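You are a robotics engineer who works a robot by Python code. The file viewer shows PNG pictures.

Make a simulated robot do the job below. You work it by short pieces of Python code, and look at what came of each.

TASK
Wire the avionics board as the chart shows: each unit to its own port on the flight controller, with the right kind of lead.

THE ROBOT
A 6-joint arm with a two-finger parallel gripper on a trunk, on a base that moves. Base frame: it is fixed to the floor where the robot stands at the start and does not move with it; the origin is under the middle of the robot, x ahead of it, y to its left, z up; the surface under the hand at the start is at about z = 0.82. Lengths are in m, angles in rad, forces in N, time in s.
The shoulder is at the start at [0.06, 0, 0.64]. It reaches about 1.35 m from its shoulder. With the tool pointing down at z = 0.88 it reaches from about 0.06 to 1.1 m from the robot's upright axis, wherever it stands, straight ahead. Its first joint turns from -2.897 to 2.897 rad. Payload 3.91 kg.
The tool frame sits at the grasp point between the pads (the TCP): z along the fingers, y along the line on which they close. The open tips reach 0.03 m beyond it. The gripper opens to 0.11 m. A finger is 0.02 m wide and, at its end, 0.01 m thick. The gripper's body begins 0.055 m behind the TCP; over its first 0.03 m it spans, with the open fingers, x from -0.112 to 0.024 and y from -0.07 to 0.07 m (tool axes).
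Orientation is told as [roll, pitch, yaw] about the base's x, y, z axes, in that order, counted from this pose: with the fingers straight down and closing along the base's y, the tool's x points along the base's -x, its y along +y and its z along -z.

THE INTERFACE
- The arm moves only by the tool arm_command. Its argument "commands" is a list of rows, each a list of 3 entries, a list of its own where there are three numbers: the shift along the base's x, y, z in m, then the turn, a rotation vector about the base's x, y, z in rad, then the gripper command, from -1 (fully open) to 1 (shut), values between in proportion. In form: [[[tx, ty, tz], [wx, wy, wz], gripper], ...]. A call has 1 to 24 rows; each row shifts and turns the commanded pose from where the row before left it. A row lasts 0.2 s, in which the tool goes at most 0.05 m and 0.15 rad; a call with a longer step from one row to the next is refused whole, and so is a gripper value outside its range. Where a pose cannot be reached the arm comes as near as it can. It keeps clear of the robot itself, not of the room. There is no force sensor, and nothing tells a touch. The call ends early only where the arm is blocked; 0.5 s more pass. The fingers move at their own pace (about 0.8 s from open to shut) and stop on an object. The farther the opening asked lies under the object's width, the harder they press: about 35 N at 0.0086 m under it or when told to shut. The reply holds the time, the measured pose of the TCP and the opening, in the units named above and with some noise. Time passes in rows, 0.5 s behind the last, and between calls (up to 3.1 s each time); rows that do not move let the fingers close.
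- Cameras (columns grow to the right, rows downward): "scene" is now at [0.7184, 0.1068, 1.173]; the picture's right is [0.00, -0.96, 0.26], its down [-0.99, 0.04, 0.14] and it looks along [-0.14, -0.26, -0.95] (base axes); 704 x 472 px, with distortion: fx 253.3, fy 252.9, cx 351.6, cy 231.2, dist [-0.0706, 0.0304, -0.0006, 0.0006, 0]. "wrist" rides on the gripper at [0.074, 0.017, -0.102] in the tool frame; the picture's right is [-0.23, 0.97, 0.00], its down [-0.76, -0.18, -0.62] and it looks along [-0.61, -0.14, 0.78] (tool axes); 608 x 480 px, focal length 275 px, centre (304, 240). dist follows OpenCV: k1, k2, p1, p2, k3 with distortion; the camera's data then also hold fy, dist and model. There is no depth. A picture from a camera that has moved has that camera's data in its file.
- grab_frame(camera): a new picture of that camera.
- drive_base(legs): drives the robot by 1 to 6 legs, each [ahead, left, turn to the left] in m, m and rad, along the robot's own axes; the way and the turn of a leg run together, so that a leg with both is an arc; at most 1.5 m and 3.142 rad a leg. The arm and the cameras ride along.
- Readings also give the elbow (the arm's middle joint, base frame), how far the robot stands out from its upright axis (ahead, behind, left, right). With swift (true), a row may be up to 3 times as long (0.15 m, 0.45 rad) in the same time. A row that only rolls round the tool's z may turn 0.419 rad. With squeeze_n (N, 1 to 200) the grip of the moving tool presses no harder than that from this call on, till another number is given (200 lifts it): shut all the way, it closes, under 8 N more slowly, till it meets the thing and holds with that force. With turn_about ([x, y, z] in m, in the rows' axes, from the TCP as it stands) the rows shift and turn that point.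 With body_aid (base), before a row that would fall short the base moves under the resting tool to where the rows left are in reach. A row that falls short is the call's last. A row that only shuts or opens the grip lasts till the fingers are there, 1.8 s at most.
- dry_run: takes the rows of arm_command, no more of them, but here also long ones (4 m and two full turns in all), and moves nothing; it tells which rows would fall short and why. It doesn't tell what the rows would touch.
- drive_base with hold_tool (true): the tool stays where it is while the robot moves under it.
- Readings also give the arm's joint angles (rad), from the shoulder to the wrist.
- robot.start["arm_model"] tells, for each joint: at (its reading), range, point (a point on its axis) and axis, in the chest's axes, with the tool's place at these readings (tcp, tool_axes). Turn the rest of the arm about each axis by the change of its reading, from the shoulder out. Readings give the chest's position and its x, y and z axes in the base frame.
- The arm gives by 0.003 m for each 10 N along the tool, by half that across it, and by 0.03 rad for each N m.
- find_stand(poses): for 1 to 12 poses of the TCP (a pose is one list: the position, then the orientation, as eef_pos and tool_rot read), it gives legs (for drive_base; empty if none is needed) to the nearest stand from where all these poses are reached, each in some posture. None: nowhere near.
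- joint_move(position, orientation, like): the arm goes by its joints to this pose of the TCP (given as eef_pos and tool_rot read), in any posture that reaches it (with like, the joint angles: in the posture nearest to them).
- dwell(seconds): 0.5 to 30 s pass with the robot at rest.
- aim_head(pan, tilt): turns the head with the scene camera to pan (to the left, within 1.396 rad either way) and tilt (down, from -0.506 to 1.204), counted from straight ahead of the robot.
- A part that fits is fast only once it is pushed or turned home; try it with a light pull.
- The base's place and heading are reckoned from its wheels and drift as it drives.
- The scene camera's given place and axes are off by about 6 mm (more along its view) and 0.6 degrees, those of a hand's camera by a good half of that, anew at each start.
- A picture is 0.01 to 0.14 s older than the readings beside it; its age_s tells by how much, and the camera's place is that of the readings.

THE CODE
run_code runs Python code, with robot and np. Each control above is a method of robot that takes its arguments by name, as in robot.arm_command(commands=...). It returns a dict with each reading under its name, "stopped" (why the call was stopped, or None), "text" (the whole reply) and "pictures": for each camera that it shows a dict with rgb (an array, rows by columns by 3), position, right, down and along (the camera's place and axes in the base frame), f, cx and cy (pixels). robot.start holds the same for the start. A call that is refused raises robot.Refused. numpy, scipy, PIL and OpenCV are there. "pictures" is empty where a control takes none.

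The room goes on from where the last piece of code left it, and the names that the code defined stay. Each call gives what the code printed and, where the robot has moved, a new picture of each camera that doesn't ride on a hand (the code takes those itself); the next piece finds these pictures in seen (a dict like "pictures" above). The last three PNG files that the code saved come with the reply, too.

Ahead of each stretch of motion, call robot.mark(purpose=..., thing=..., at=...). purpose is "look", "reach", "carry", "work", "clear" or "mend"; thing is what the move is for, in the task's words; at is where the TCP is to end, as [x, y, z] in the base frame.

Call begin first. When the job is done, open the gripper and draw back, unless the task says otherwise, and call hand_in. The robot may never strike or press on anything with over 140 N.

Request:
begin()

```text
The code runs in /workdir/runs/start0.
clock: 0.0
eef_pos: [0.6223, 0.133, 1.138]
tool_rot: [0.0, 0.001, -0.001]
finger_gap: 0.1098
joint angles: [-0.232, -0.016, 0.0, 1.466, 0.0, 1.689, 0.232]
elbow: [0.0961, 0.0082, 1.2323]
robot x, y, heading: [-0.0013, -0.0015, -0.001]
stands out: [0.744, 0.305, 0.305, 0.305]
chest position: [0.0616, -0.0001, 0.6396]
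chest axes: [[1.0, 0.0, -0.0029], [0.0, 1.0, -0.0005], [0.0029, 0.0005, 1.0]]
head pan, tilt: [-0.265, 0.145]
at 0 s; pictures: scene
```

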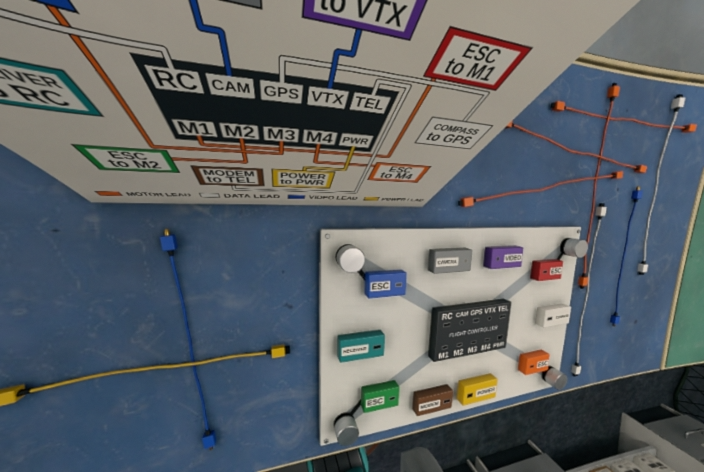

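```python
import json
from PIL import Image
print({k:v for k,v in robot.start.items() if k not in ('pictures',)})
for k,p in robot.start['pictures'].items():
    print(k,{a:b for a,b in p.items() if a!='rgb'})
r=robot.grab_frame(camera='scene')
ps=r['pictures']['scene']
r2=robot.grab_frame(camera='wrist')
pw=r2['pictures']['wrist']
print({a:b for a,b in pw.items() if a!='rgb'})
print(r2['text'])
Image.fromarray(ps['rgb']).resize((1408,944),Image.LANCZOS).save('s.png')
Image.fromarray(pw['rgb']).resize((1216,960),Image.LANCZOS).save('w.png')
```

```text
{'stopped': None, 'text': 'clock: 0.0\neef_pos: [0.6223, 0.133, 1.138]\ntool_rot: [0.0, 0.001, -0.001]\nfinger_gap: 0.1098\njoint angles: [-0.232, -0.016, 0.0, 1.466, 0.0, 1.689, 0.232]\nelbow: [0.0961, 0.0082, 1.2323]\nrobot x, y, heading: [-0.0013, -0.0015, -0.001]\nstands out: [0.744, 0.305, 0.305, 0.305]\nchest position: [0.0616, -0.0001, 0.6396]\nchest axes: [[1.0, 0.0, -0.0029], [0.0, 1.0, -0.0005], [0.0029, 0.0005, 1.0]]\nhead pan, tilt: [-0.265, 0.145]', 'clock': 0.0, 'eef_pos': [0.6223, 0.133, 1.138], 'tool_rot': [0.0, 0.001, -0.001], 'finger_gap': 0.1098, 'joint angles': [-0.232, -0.016, 0.0, 1.466, 0.0, 1.689, 0.232], 'elbow': [0.0961, 0.0082, 1.2323], 'robot x, y, heading': [-0.0013, -0.0015, -0.001], 'stands out': [0.744, 0.305, 0.305, 0.305], 'chest position': [0.0616, -0.0001, 0.6396], 'chest axes': [[1.0, 0.0, -0.0029], [0.0, 1.0, -0.0005], [0.0029, 0.0005, 1.0]], 'head pan, tilt': [-0.265, 0.145], 'arm_model': {'at': [-0.2323, -0.01623, 0.0, 1.46608, -0.00052, 1.68983, 0.23213], 'range': [[-2.86234, 2.86234], [-1.46608, 2.05949], [0.0, 0.0], [0.03491, 2.56563], [-2.86234, 2.86234], [-2.00713, 2.00713], [-3.00197, 3.00197]], 'point': [[-0.0014, -0.0002, -0.1493], [-0.0018, -0.0003, 0.0007], [-0.0052, -0.001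, 0.1785], [0.0321, 0.0079, 0.5943], [0.1956, 0.0466, 0.6618], [0.5549, 0.1315, 0.7078], [0.5553, 0.1316, 0.6378]], 'axis': [[0.0029, 0.0005, -1.0], [-0.2301, 0.9732, -0.0002], [0.0, 0.0, 0.0], [-0.2301, 0.9732, -0.0002], [0.9657, 0.2284, 0.1236], [-0.2301, 0.9732, -0.0007], [0.0049, 0.0004, -1.0]], 'slides': [False, False, False, False, False, False, False], 'tcp': [0.556, 0.1316, 0.5028], 'tool_axes': [[-1.0, 0.0, -0.0049], [0.0, 1.0, 0.0004], [0.0049, 0.0004, -1.0]]}}
scene {'position': array([0.7184, 0.1068, 1.173 ]), 'right': array([ 3.000e-04, -9.647e-01,  2.634e-01]), 'down': array([-0.9895,  0.0378,  0.1395]), 'along': array([-0.1446, -0.2607, -0.9545]), 'f': 253.3, 'cx': 351.6, 'cy': 231.2, 'fy': 252.9, 'dist': array([-0.0706,  0.0304, -0.0006,  0.0006,  0.    ]), 'model': 'radial', 'age_s': 0.046}
wrist {'position': array([0.5479, 0.1495, 1.2407]), 'right': array([ 0.2268,  0.974 , -0.0011]), 'down': array([ 0.7624, -0.1769,  0.6225]), 'along': array([ 0.6061, -0.142 , -0.7827]), 'f': 274.8, 'cx': 304.0, 'cy': 240.0, 'age_s': 0.032}
{'position': array([0.5479, 0.1495, 1.2407]), 'right': array([ 0.2268,  0.974 , -0.0011]), 'down': array([ 0.7624, -0.1769,  0.6225]), 'along': array([ 0.6061, -0.142 , -0.7827]), 'f': 274.8, 'cx': 304.0, 'cy': 240.0, 'age_s': 0.032}
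taken
at 0 s; pictures: s.png, w.png
```

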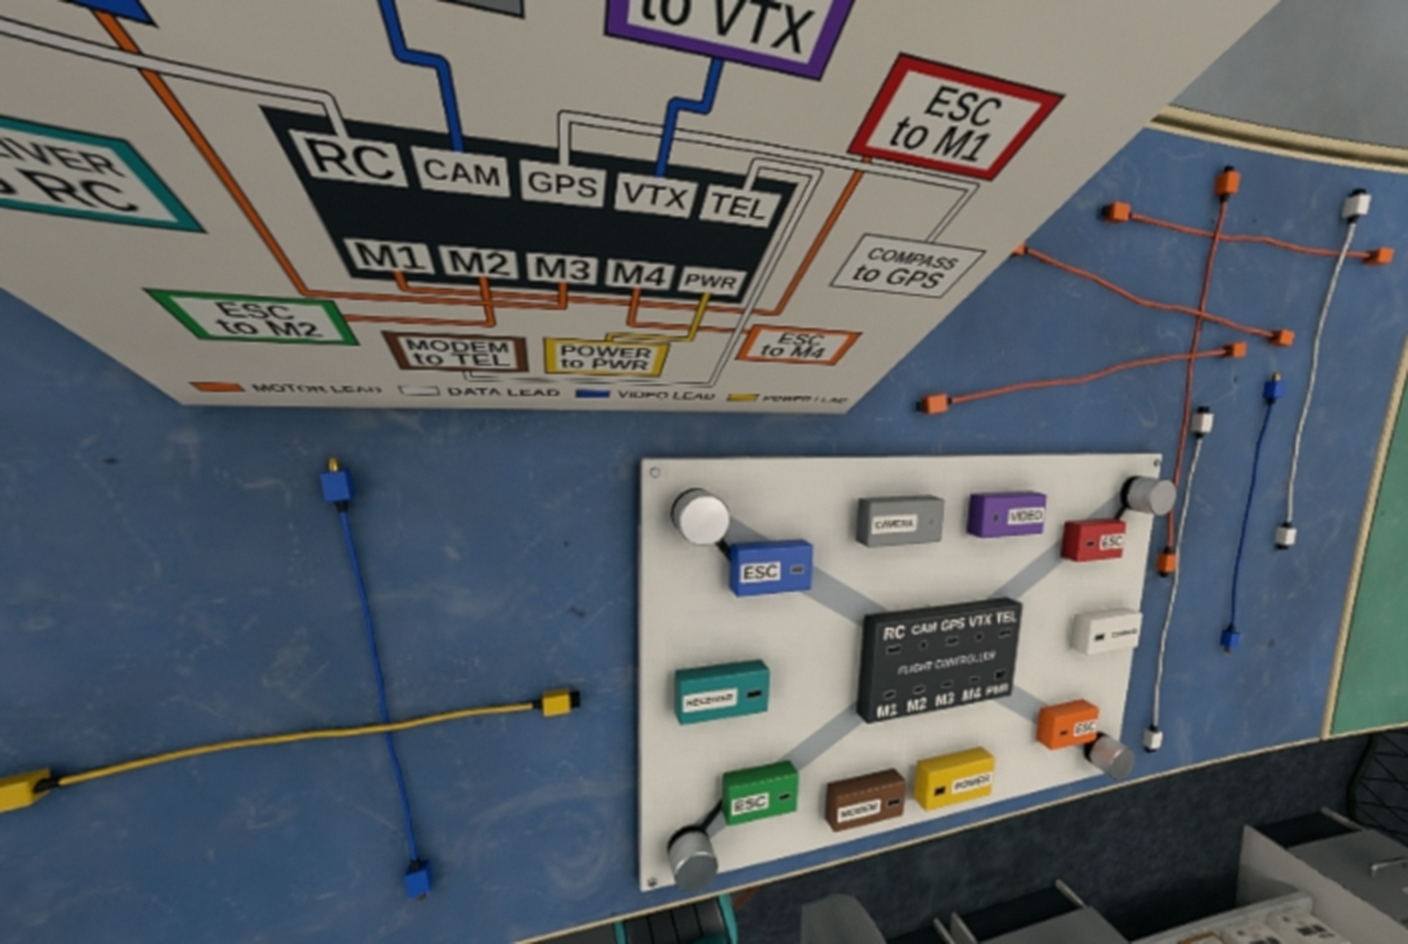

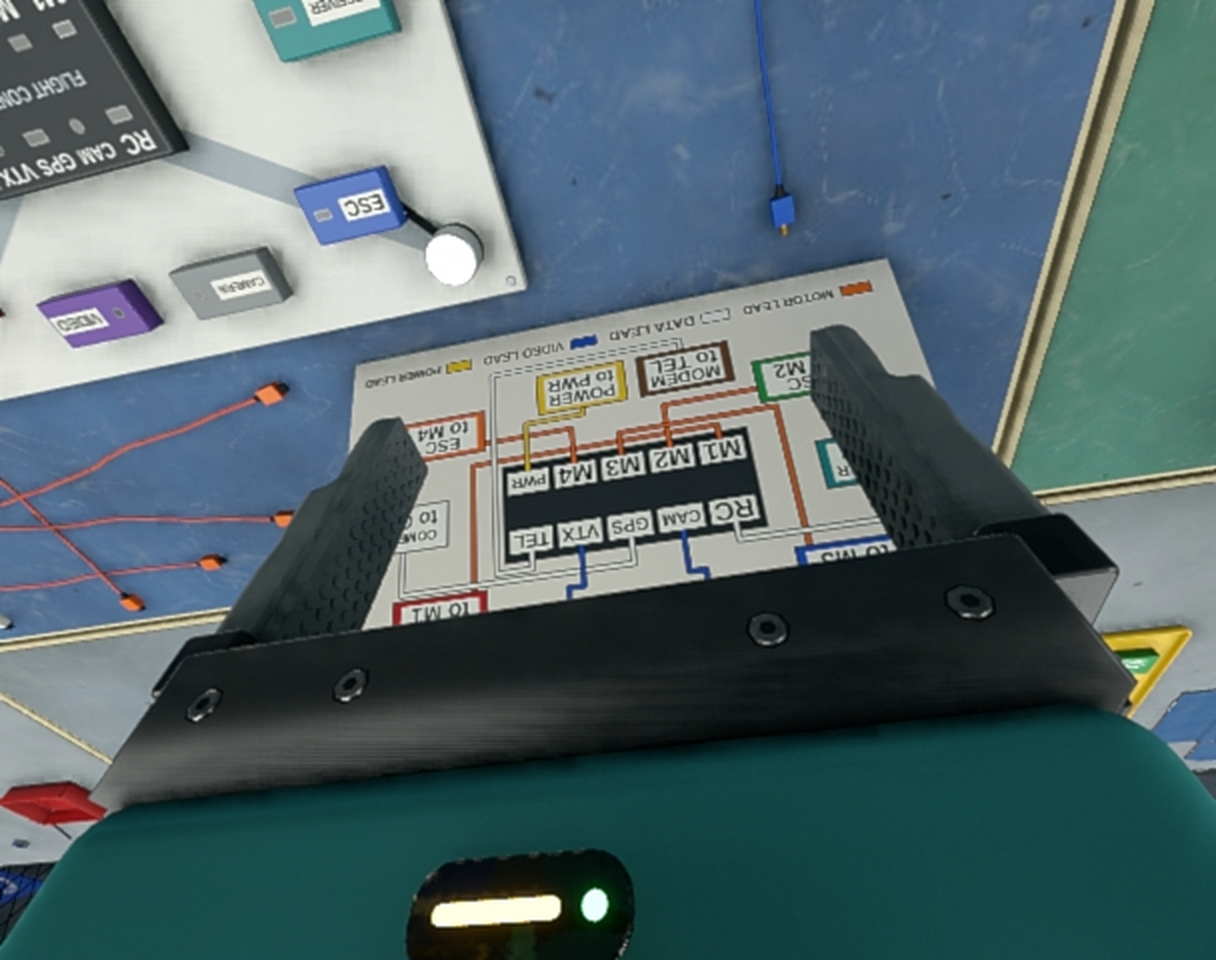

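```python
import cv2
from scipy.spatial.transform import Rotation as Rot
P0=ps; W0=pw
robot.mark(purpose='look',thing='chart and leads',at=[0.622,0.133,1.138])
r=robot.aim_head(pan=0.35,tilt=-0.15)
print(r['text'])
P1=robot.grab_frame(camera='scene')['pictures']['scene']
print({a:b for a,b in P1.items() if a!='rgb'})
Image.fromarray(P1['rgb']).resize((1408,944),Image.LANCZOS).save('s.png')
```

```text
clock: 1.4
eef_pos: [0.6224, 0.1325, 1.1378]
tool_rot: [-0.002, 0.002, -0.001]
finger_gap: 0.1098
joint angles: [-0.232, -0.016, 0.0, 1.466, 0.0, 1.691, 0.232]
elbow: [0.0961, 0.0082, 1.2323]
robot x, y, heading: [-0.0013, -0.0015, -0.001]
stands out: [0.762, 0.305, 0.305, 0.305]
chest position: [0.0616, -0.0001, 0.6396]
chest axes: [[1.0, 0.0, -0.0029], [0.0, 1.0, -0.0005], [0.0029, 0.0005, 1.0]]
head pan, tilt: [0.351, -0.152]
{'position': array([0.7469, 0.1634, 1.1821]), 'right': array([-6.000e-04, -9.397e-01, -3.421e-01]), 'down': array([-0.9888,  0.0516, -0.1402]), 'along': array([ 0.1494,  0.3382, -0.9292]), 'f': 253.3, 'cx': 351.6, 'cy': 231.2, 'fy': 252.9, 'dist': array([-0.0706,  0.0304, -0.0006,  0.0006,  0.    ]), 'model': 'radial', 'age_s': 0.054}
at 1 s; pictures: scene, s.png
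```

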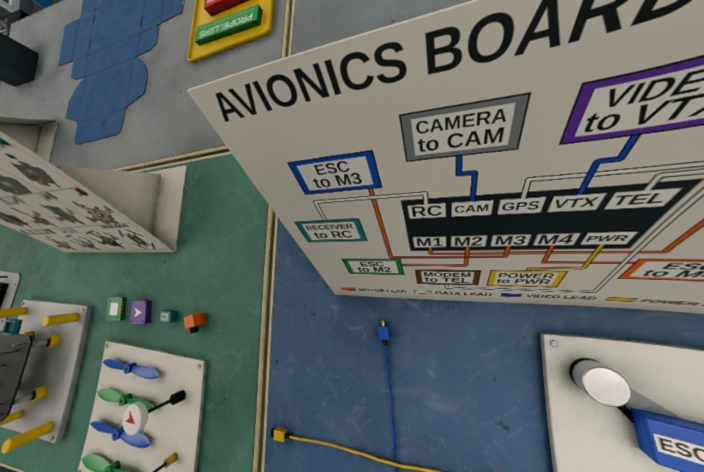

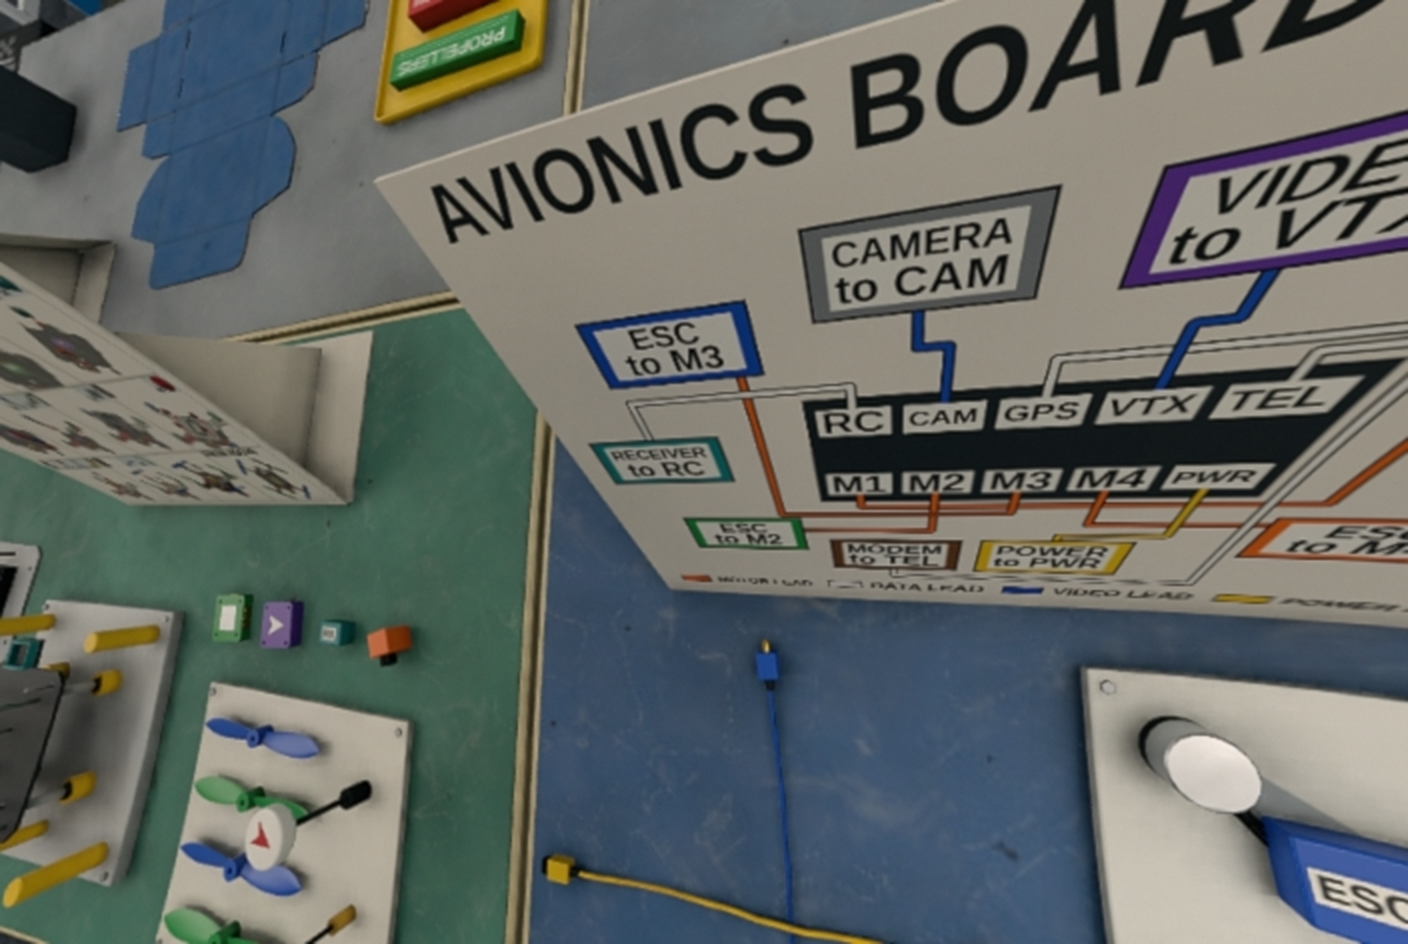

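```python
robot.mark(purpose='look',thing='leads',at=[0.622,0.133,1.138])
r=robot.aim_head(pan=0.25,tilt=0.45)
P2=robot.grab_frame(camera='scene')['pictures']['scene']
print({a:b for a,b in P2.items() if a!='rgb'}); print(r['eef_pos'],r['tool_rot'])
Image.fromarray(P2['rgb']).resize((1408,944),Image.LANCZOS).save('s.png')
r=robot.aim_head(pan=-0.75,tilt=0.15)
P3=robot.grab_frame(camera='scene')['pictures']['scene']
print({a:b for a,b in P3.items() if a!='rgb'}); print(r['eef_pos'],r['tool_rot'])
Image.fromarray(P3['rgb']).resize((1408,944),Image.LANCZOS).save('s2.png')
```

```text
{'position': array([0.6883, 0.1562, 1.1736]), 'right': array([-4.000e-04, -9.694e-01, -2.456e-01]), 'down': array([-0.8991, -0.1072,  0.4244]), 'along': array([-0.4377,  0.221 , -0.8715]), 'f': 253.3, 'cx': 351.6, 'cy': 231.2, 'fy': 252.9, 'dist': array([-0.0706,  0.0304, -0.0006,  0.0006,  0.    ]), 'model': 'radial', 'age_s': 0.051}
[0.6224, 0.1325, 1.1378] [-0.002, 0.002, -0.001]
{'position': array([0.7181, 0.0651, 1.1957]), 'right': array([ 0.0013, -0.7308,  0.6826]), 'down': array([-0.9886,  0.1017,  0.1107]), 'along': array([-0.1503, -0.675 , -0.7224]), 'f': 253.3, 'cx': 351.6, 'cy': 231.2, 'fy': 252.9, 'dist': array([-0.0706,  0.0304, -0.0006,  0.0006,  0.    ]), 'model': 'radial', 'age_s': 0.051}
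[0.6224, 0.1325, 1.1378] [-0.002, 0.002, -0.001]
at 4 s; pictures: scene, s.png, s2.png
```

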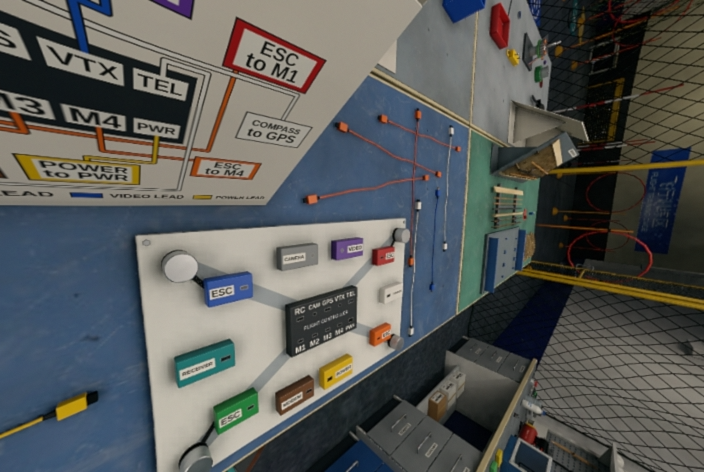

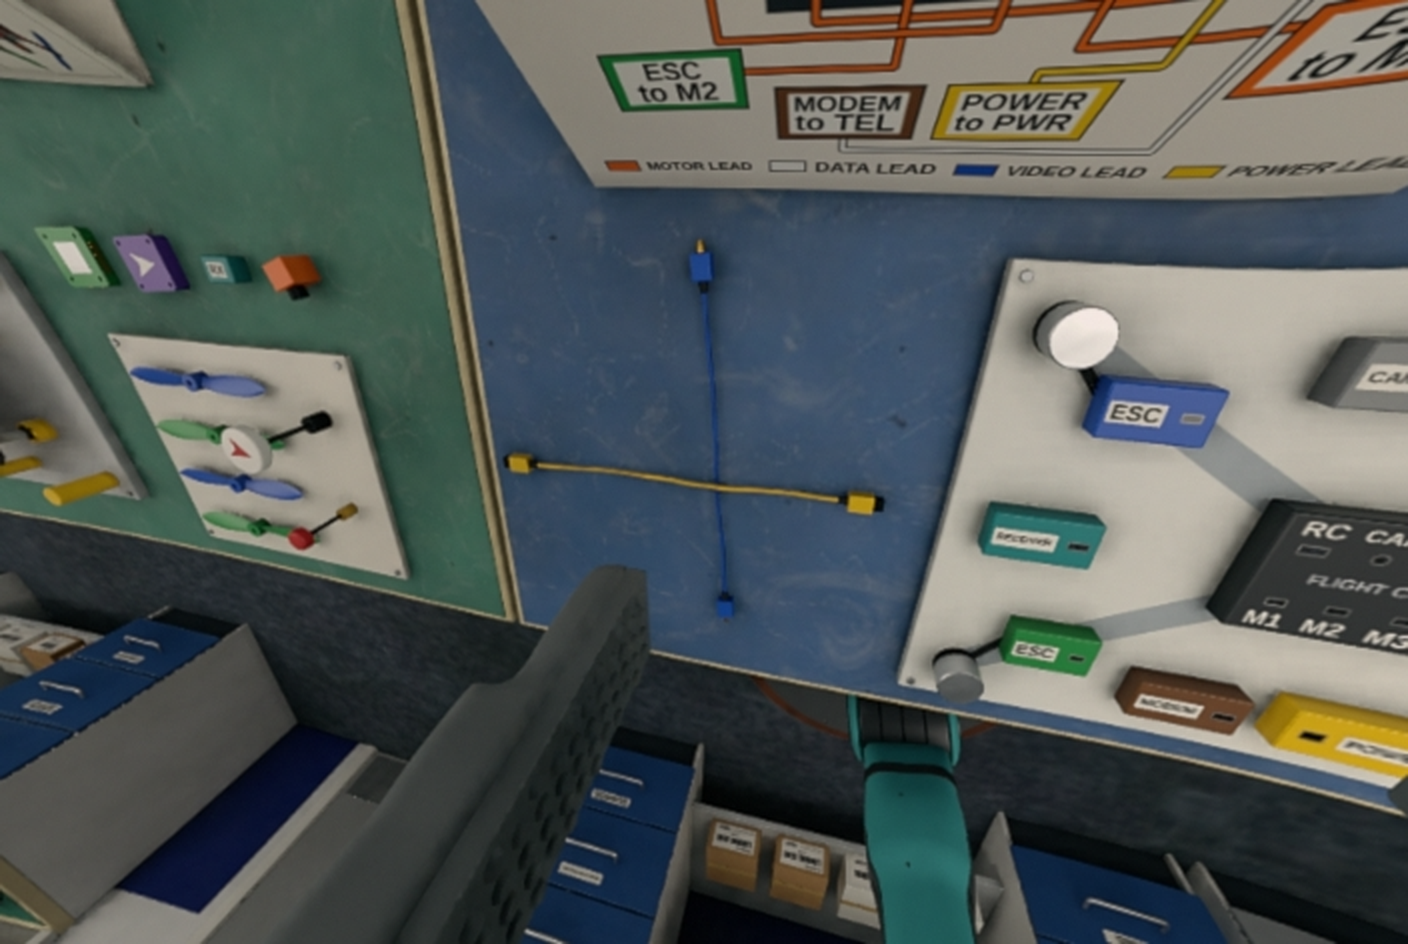

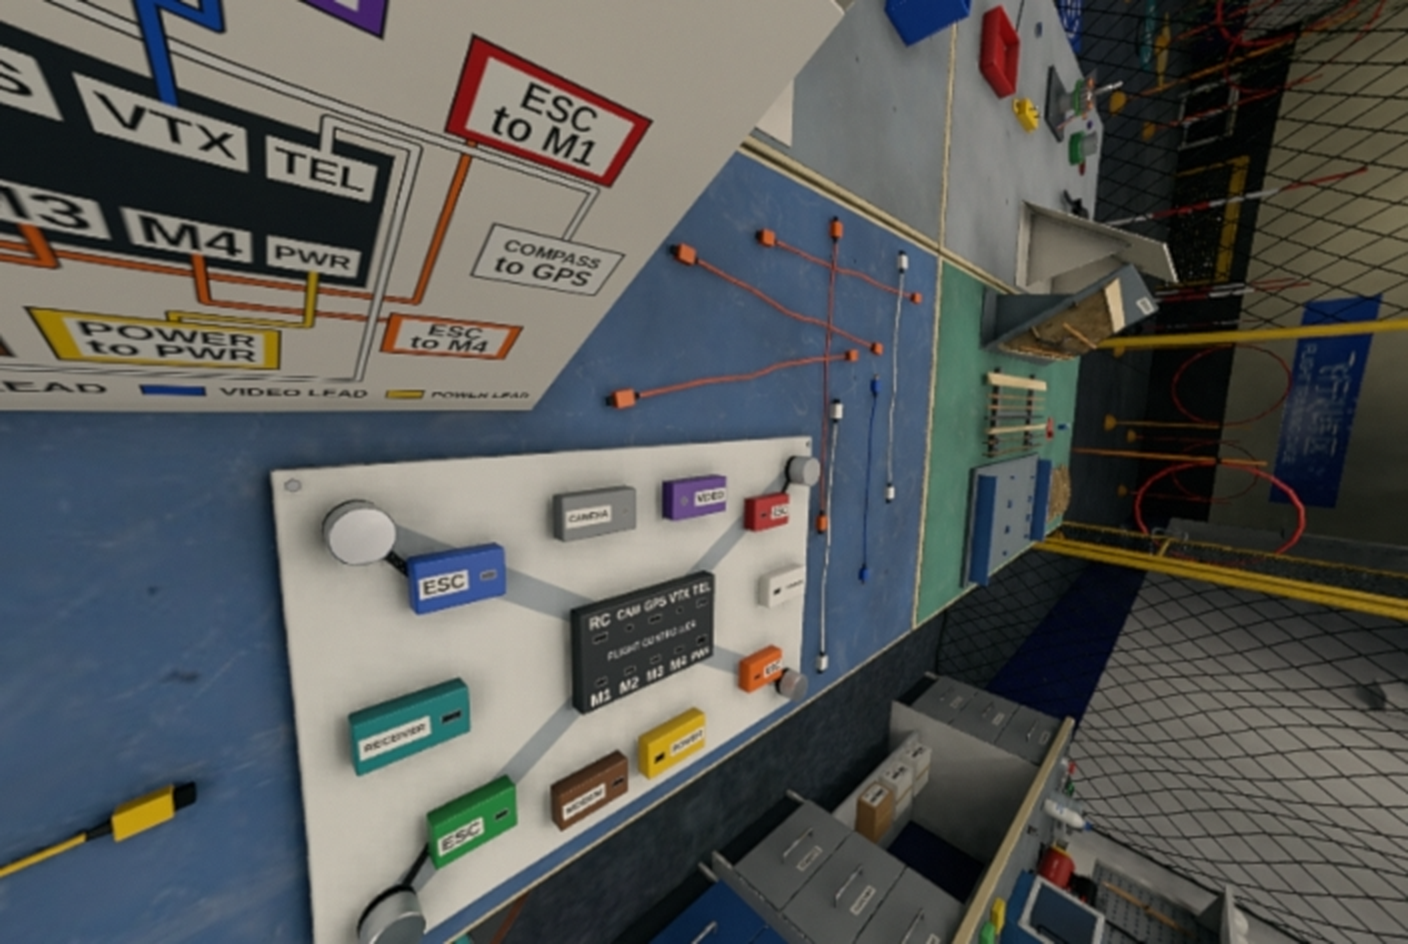

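```python
lib=r'''
import numpy as np, cv2
from PIL import Image, ImageDraw
from scipy.spatial.transform import Rotation as Rot
def camR(p): return np.array([p['right'],p['down'],p['along']],float)
def Kd(p):
    K=np.array([[p['f'],0,p['cx']],[0,p.get('fy',p['f']),p['cy']],[0,0,1]],float)
    return K,np.array(p.get('dist',np.zeros(5)),float)
def proj(p,X):
    X=np.atleast_2d(np.asarray(X,float)); c=(X-np.asarray(p['position']))@camR(p).T
    K,d=Kd(p); z=np.where(c[:,2]>1e-4,c[:,2],np.nan)
    x=c[:,0]/z; y=c[:,1]/z; r2=x*x+y*y
    k=1+d[0]*r2+d[1]*r2**2+d[4]*r2**3
    xd=x*k+2*d[2]*x*y+d[3]*(r2+2*x*x); yd=y*k+d[2]*(r2+2*y*y)+2*d[3]*x*y
    return np.stack([K[0,0]*xd+K[0,2],K[1,1]*yd+K[1,2]],1)
def ray(p,uv):
    K,d=Kd(p)
    n=cv2.undistortPointsIter(np.array(uv,float).reshape(-1,1,2),K,d,None,None,(3,50,1e-10)).reshape(-1,2)
    v=np.c_[n,np.ones(len(n))]@camR(p)
    return v/np.linalg.norm(v,axis=1,keepdims=True)
def onz(p,uv,z):
    v=ray(p,uv); o=np.asarray(p['position'])
    return o+v*((z-o[2])/v[:,2])[:,None]
def tri(obs):
    A=np.zeros((3,3));b=np.zeros(3)
    for p,uv in obs:
        v=ray(p,[uv])[0];M=np.eye(3)-np.outer(v,v);A+=M;b+=M@np.asarray(p['position'])
    X=np.linalg.solve(A,b)
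    return X,[np.round(proj(p,X)[0]-np.array(uv),2) for p,uv in obs]
def ortho(p,z,x0,x1,y0,y1,res=0.001,grid=0.05):
    xs=np.arange(x1,x0,-res); ys=np.arange(y1,y0,-res)
    Y,X=np.meshgrid(ys,xs)
    uv=proj(p,np.c_[X.ravel(),Y.ravel(),np.full(X.size,z)])
    uv=np.nan_to_num(uv,nan=-10).clip(-100,2000).astype(np.float32)
    im=cv2.remap(p['rgb'],uv[:,0].reshape(X.shape),uv[:,1].reshape(X.shape),cv2.INTER_CUBIC)
    im=Image.fromarray(im); d=ImageDraw.Draw(im,'RGBA')
    if grid:
        for x in np.arange(np.ceil(x0/grid)*grid,x1,grid):
            r=(x1-x)/res; d.line([(0,r),(im.width,r)],fill=(255,255,0,70)); d.text((2,r),'%.3f'%x,fill=(255,255,0,255))
        for y in np.arange(np.ceil(y0/grid)*grid,y1,grid):
            c=(y1-y)/res; d.line([(c,0),(c,im.height)],fill=(255,255,0,70)); d.text((c+2,2),'%.3f'%y,fill=(255,255,0,255))
    return im
def crop(p,u0,v0,u1,v1,s=6,tick=10,pts=None,gamma=1.0):
    a=p['rgb'] if isinstance(p,dict) else p
    u0,v0,u1,v1=[int(round(q)) for q in (u0,v0,u1,v1)]
    if gamma!=1: a=(255*(a/255.)**gamma).astype(np.uint8)
    im=Image.fromarray(a).crop((u0,v0,u1,v1)).resize(((u1-u0)*s,(v1-v0)*s),Image.BICUBIC)
    d=ImageDraw.Draw(im,'RGBA')
    if tick:
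        for u in range(-(-u0//tick)*tick,u1,tick):
            c=(u-u0+.5)*s; d.line([(c,0),(c,8)],fill=(255,255,0,255)); d.text((c+2,8),str(u),fill=(255,255,0,255))
        for v in range(-(-v0//tick)*tick,v1,tick):
            c=(v-v0+.5)*s; d.line([(0,c),(8,c)],fill=(255,255,0,255)); d.text((10,c-4),str(v),fill=(255,255,0,255))
    if pts is not None:
        for u,v in pts:
            if not np.isfinite(u): continue
            a_,b_=(u-u0+.5)*s,(v-v0+.5)*s
            d.line([(a_-4,b_),(a_+4,b_)],fill=(255,0,255,255)); d.line([(a_,b_-4),(a_,b_+4)],fill=(255,0,255,255))
    return im
'''
open('lib.py','w').write(lib); exec(lib)
ortho(P0,0.82,0.25,1.1,-0.75,0.6,0.001).save('a.png')
ortho(P3,0.82,0.25,1.1,-0.75,0.6,0.001).save('b.png')
ortho(W0,0.82,0.25,1.1,-0.75,0.6,0.001).save('c.png')
```

```text
at 4 s; pictures: a.png, b.png, c.png
```

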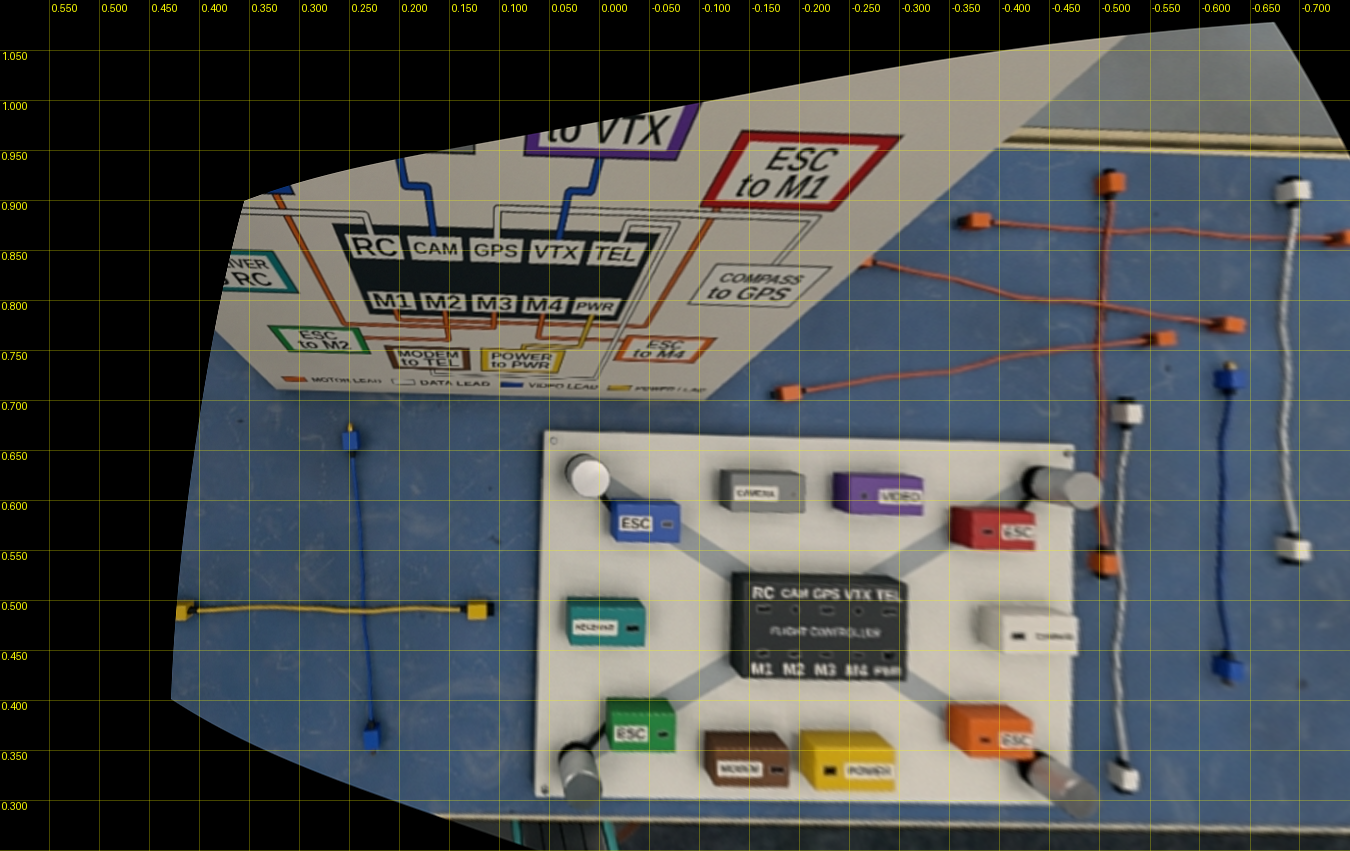

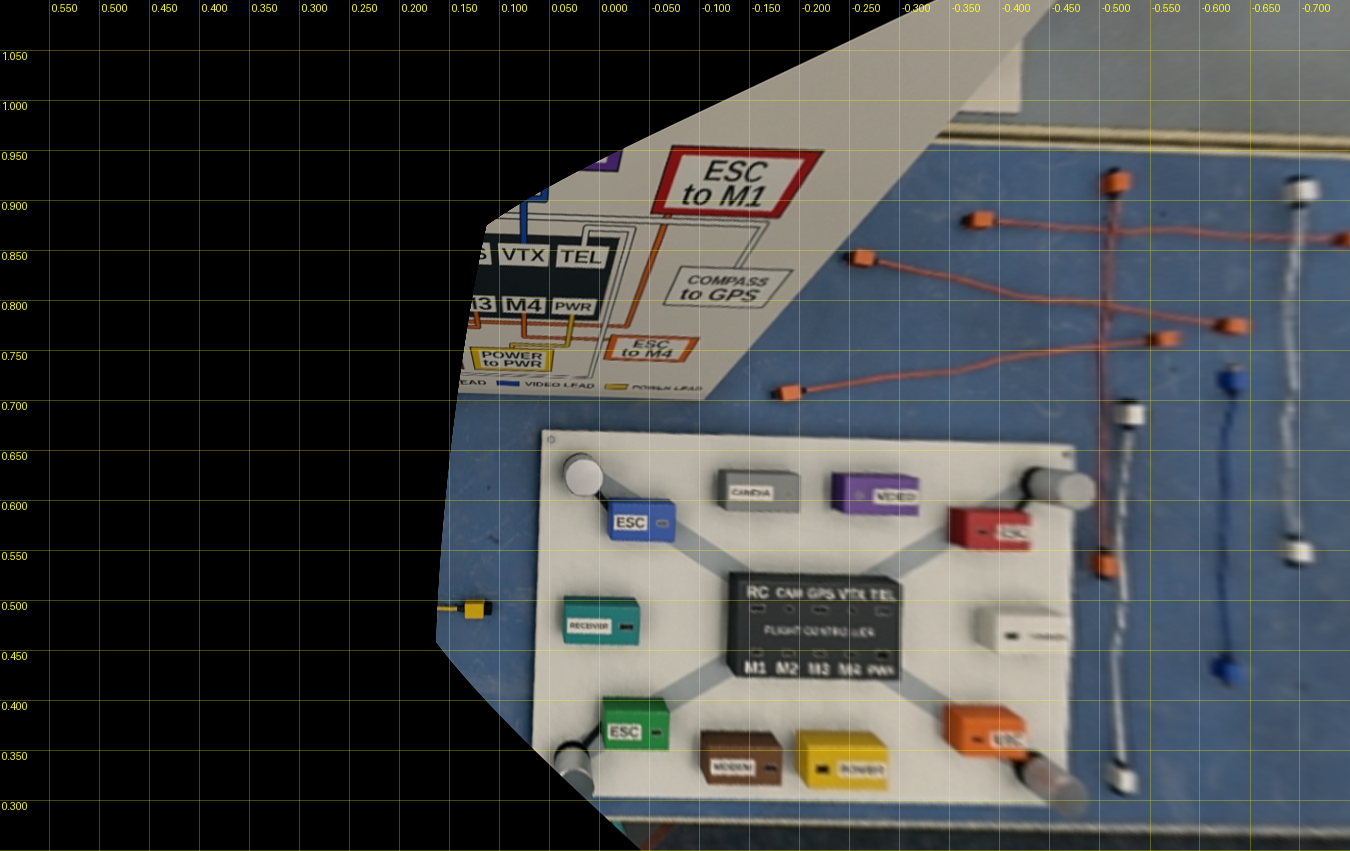

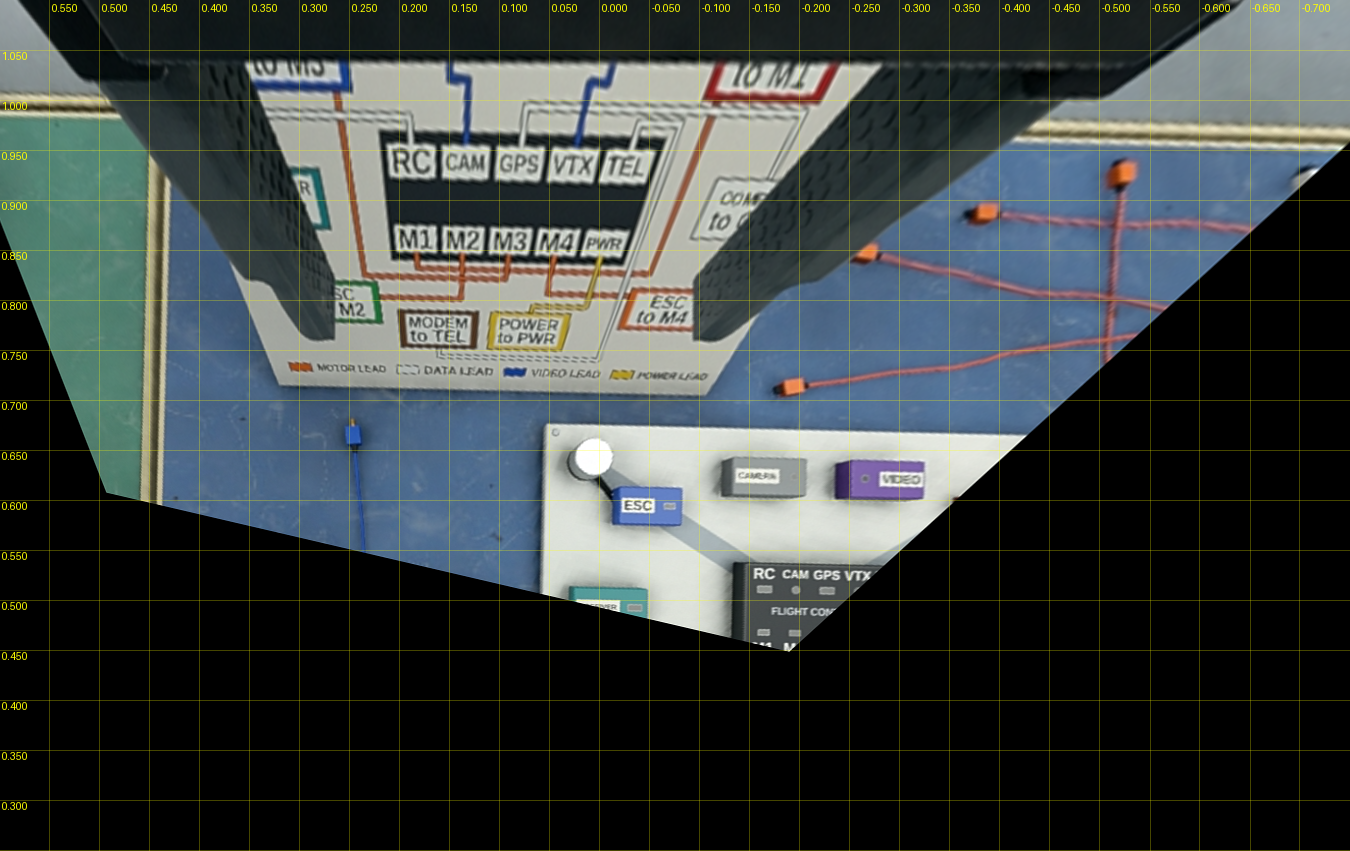

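```python
for p,(pan,tilt) in zip([P0,P1,P2,P3],[(-.265,.145),(.351,-.152),(.25,.45),(-.75,.15)]):
    print(pan,tilt,np.round(np.array(p['position'])-[0.6224,0.1325,1.1378],4))
# pivot model: pos = c + a*along + b*down + e*fwd_pan
A=[];B=[]
for p in [P0,P1,P2,P3]:
    fw=np.cross(p['right'],[ -1,0,0]); fw/=np.linalg.norm(fw)
    A.append(np.c_[np.eye(3),p['along'],p['down'],p['right']]);B.append(np.array(p['position'])-[0.6224,0.1325,1.1378])
A=np.vstack(A);B=np.concatenate(B);s=np.linalg.lstsq(A,B,rcond=None)[0];print(s.round(4),(A@s-B).round(4))
ims=[crop(P2,400,230,460,270,10),crop(P2,325,110,385,150,10),crop(P3,40,380,100,420,10),crop(W0,365,85,425,125,10),crop(W0,105,180,165,220,10),crop(P3,290,180,350,220,10)]
M=Image.new('RGB',(1800,800))
for i,im in enumerate(ims): M.paste(im,((i%3)*600,(i//3)*400))
M.save('a.png')
crop(W0,0,0,230,190,6).save('b.png')
crop(P0,490,70,704,390,4).save('c.png')
```

```text
-0.265 0.145 [ 0.096  -0.0257  0.0352]
0.351 -0.152 [0.1245 0.0309 0.0443]
0.25 0.45 [0.0659 0.0237 0.0358]
-0.75 0.15 [ 0.0957 -0.0674  0.0579]
[ 8.540e-02 -1.000e-04  1.299e-01  9.580e-02 -2.490e-02  0.000e+00] [ 0.0002 -0.0003 -0.0002 -0.0002  0.0001  0.0001 -0.      0.      0.0001
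 -0.0001  0.0002  0.0001]
at 4 s; pictures: a.png, b.png, c.png
```

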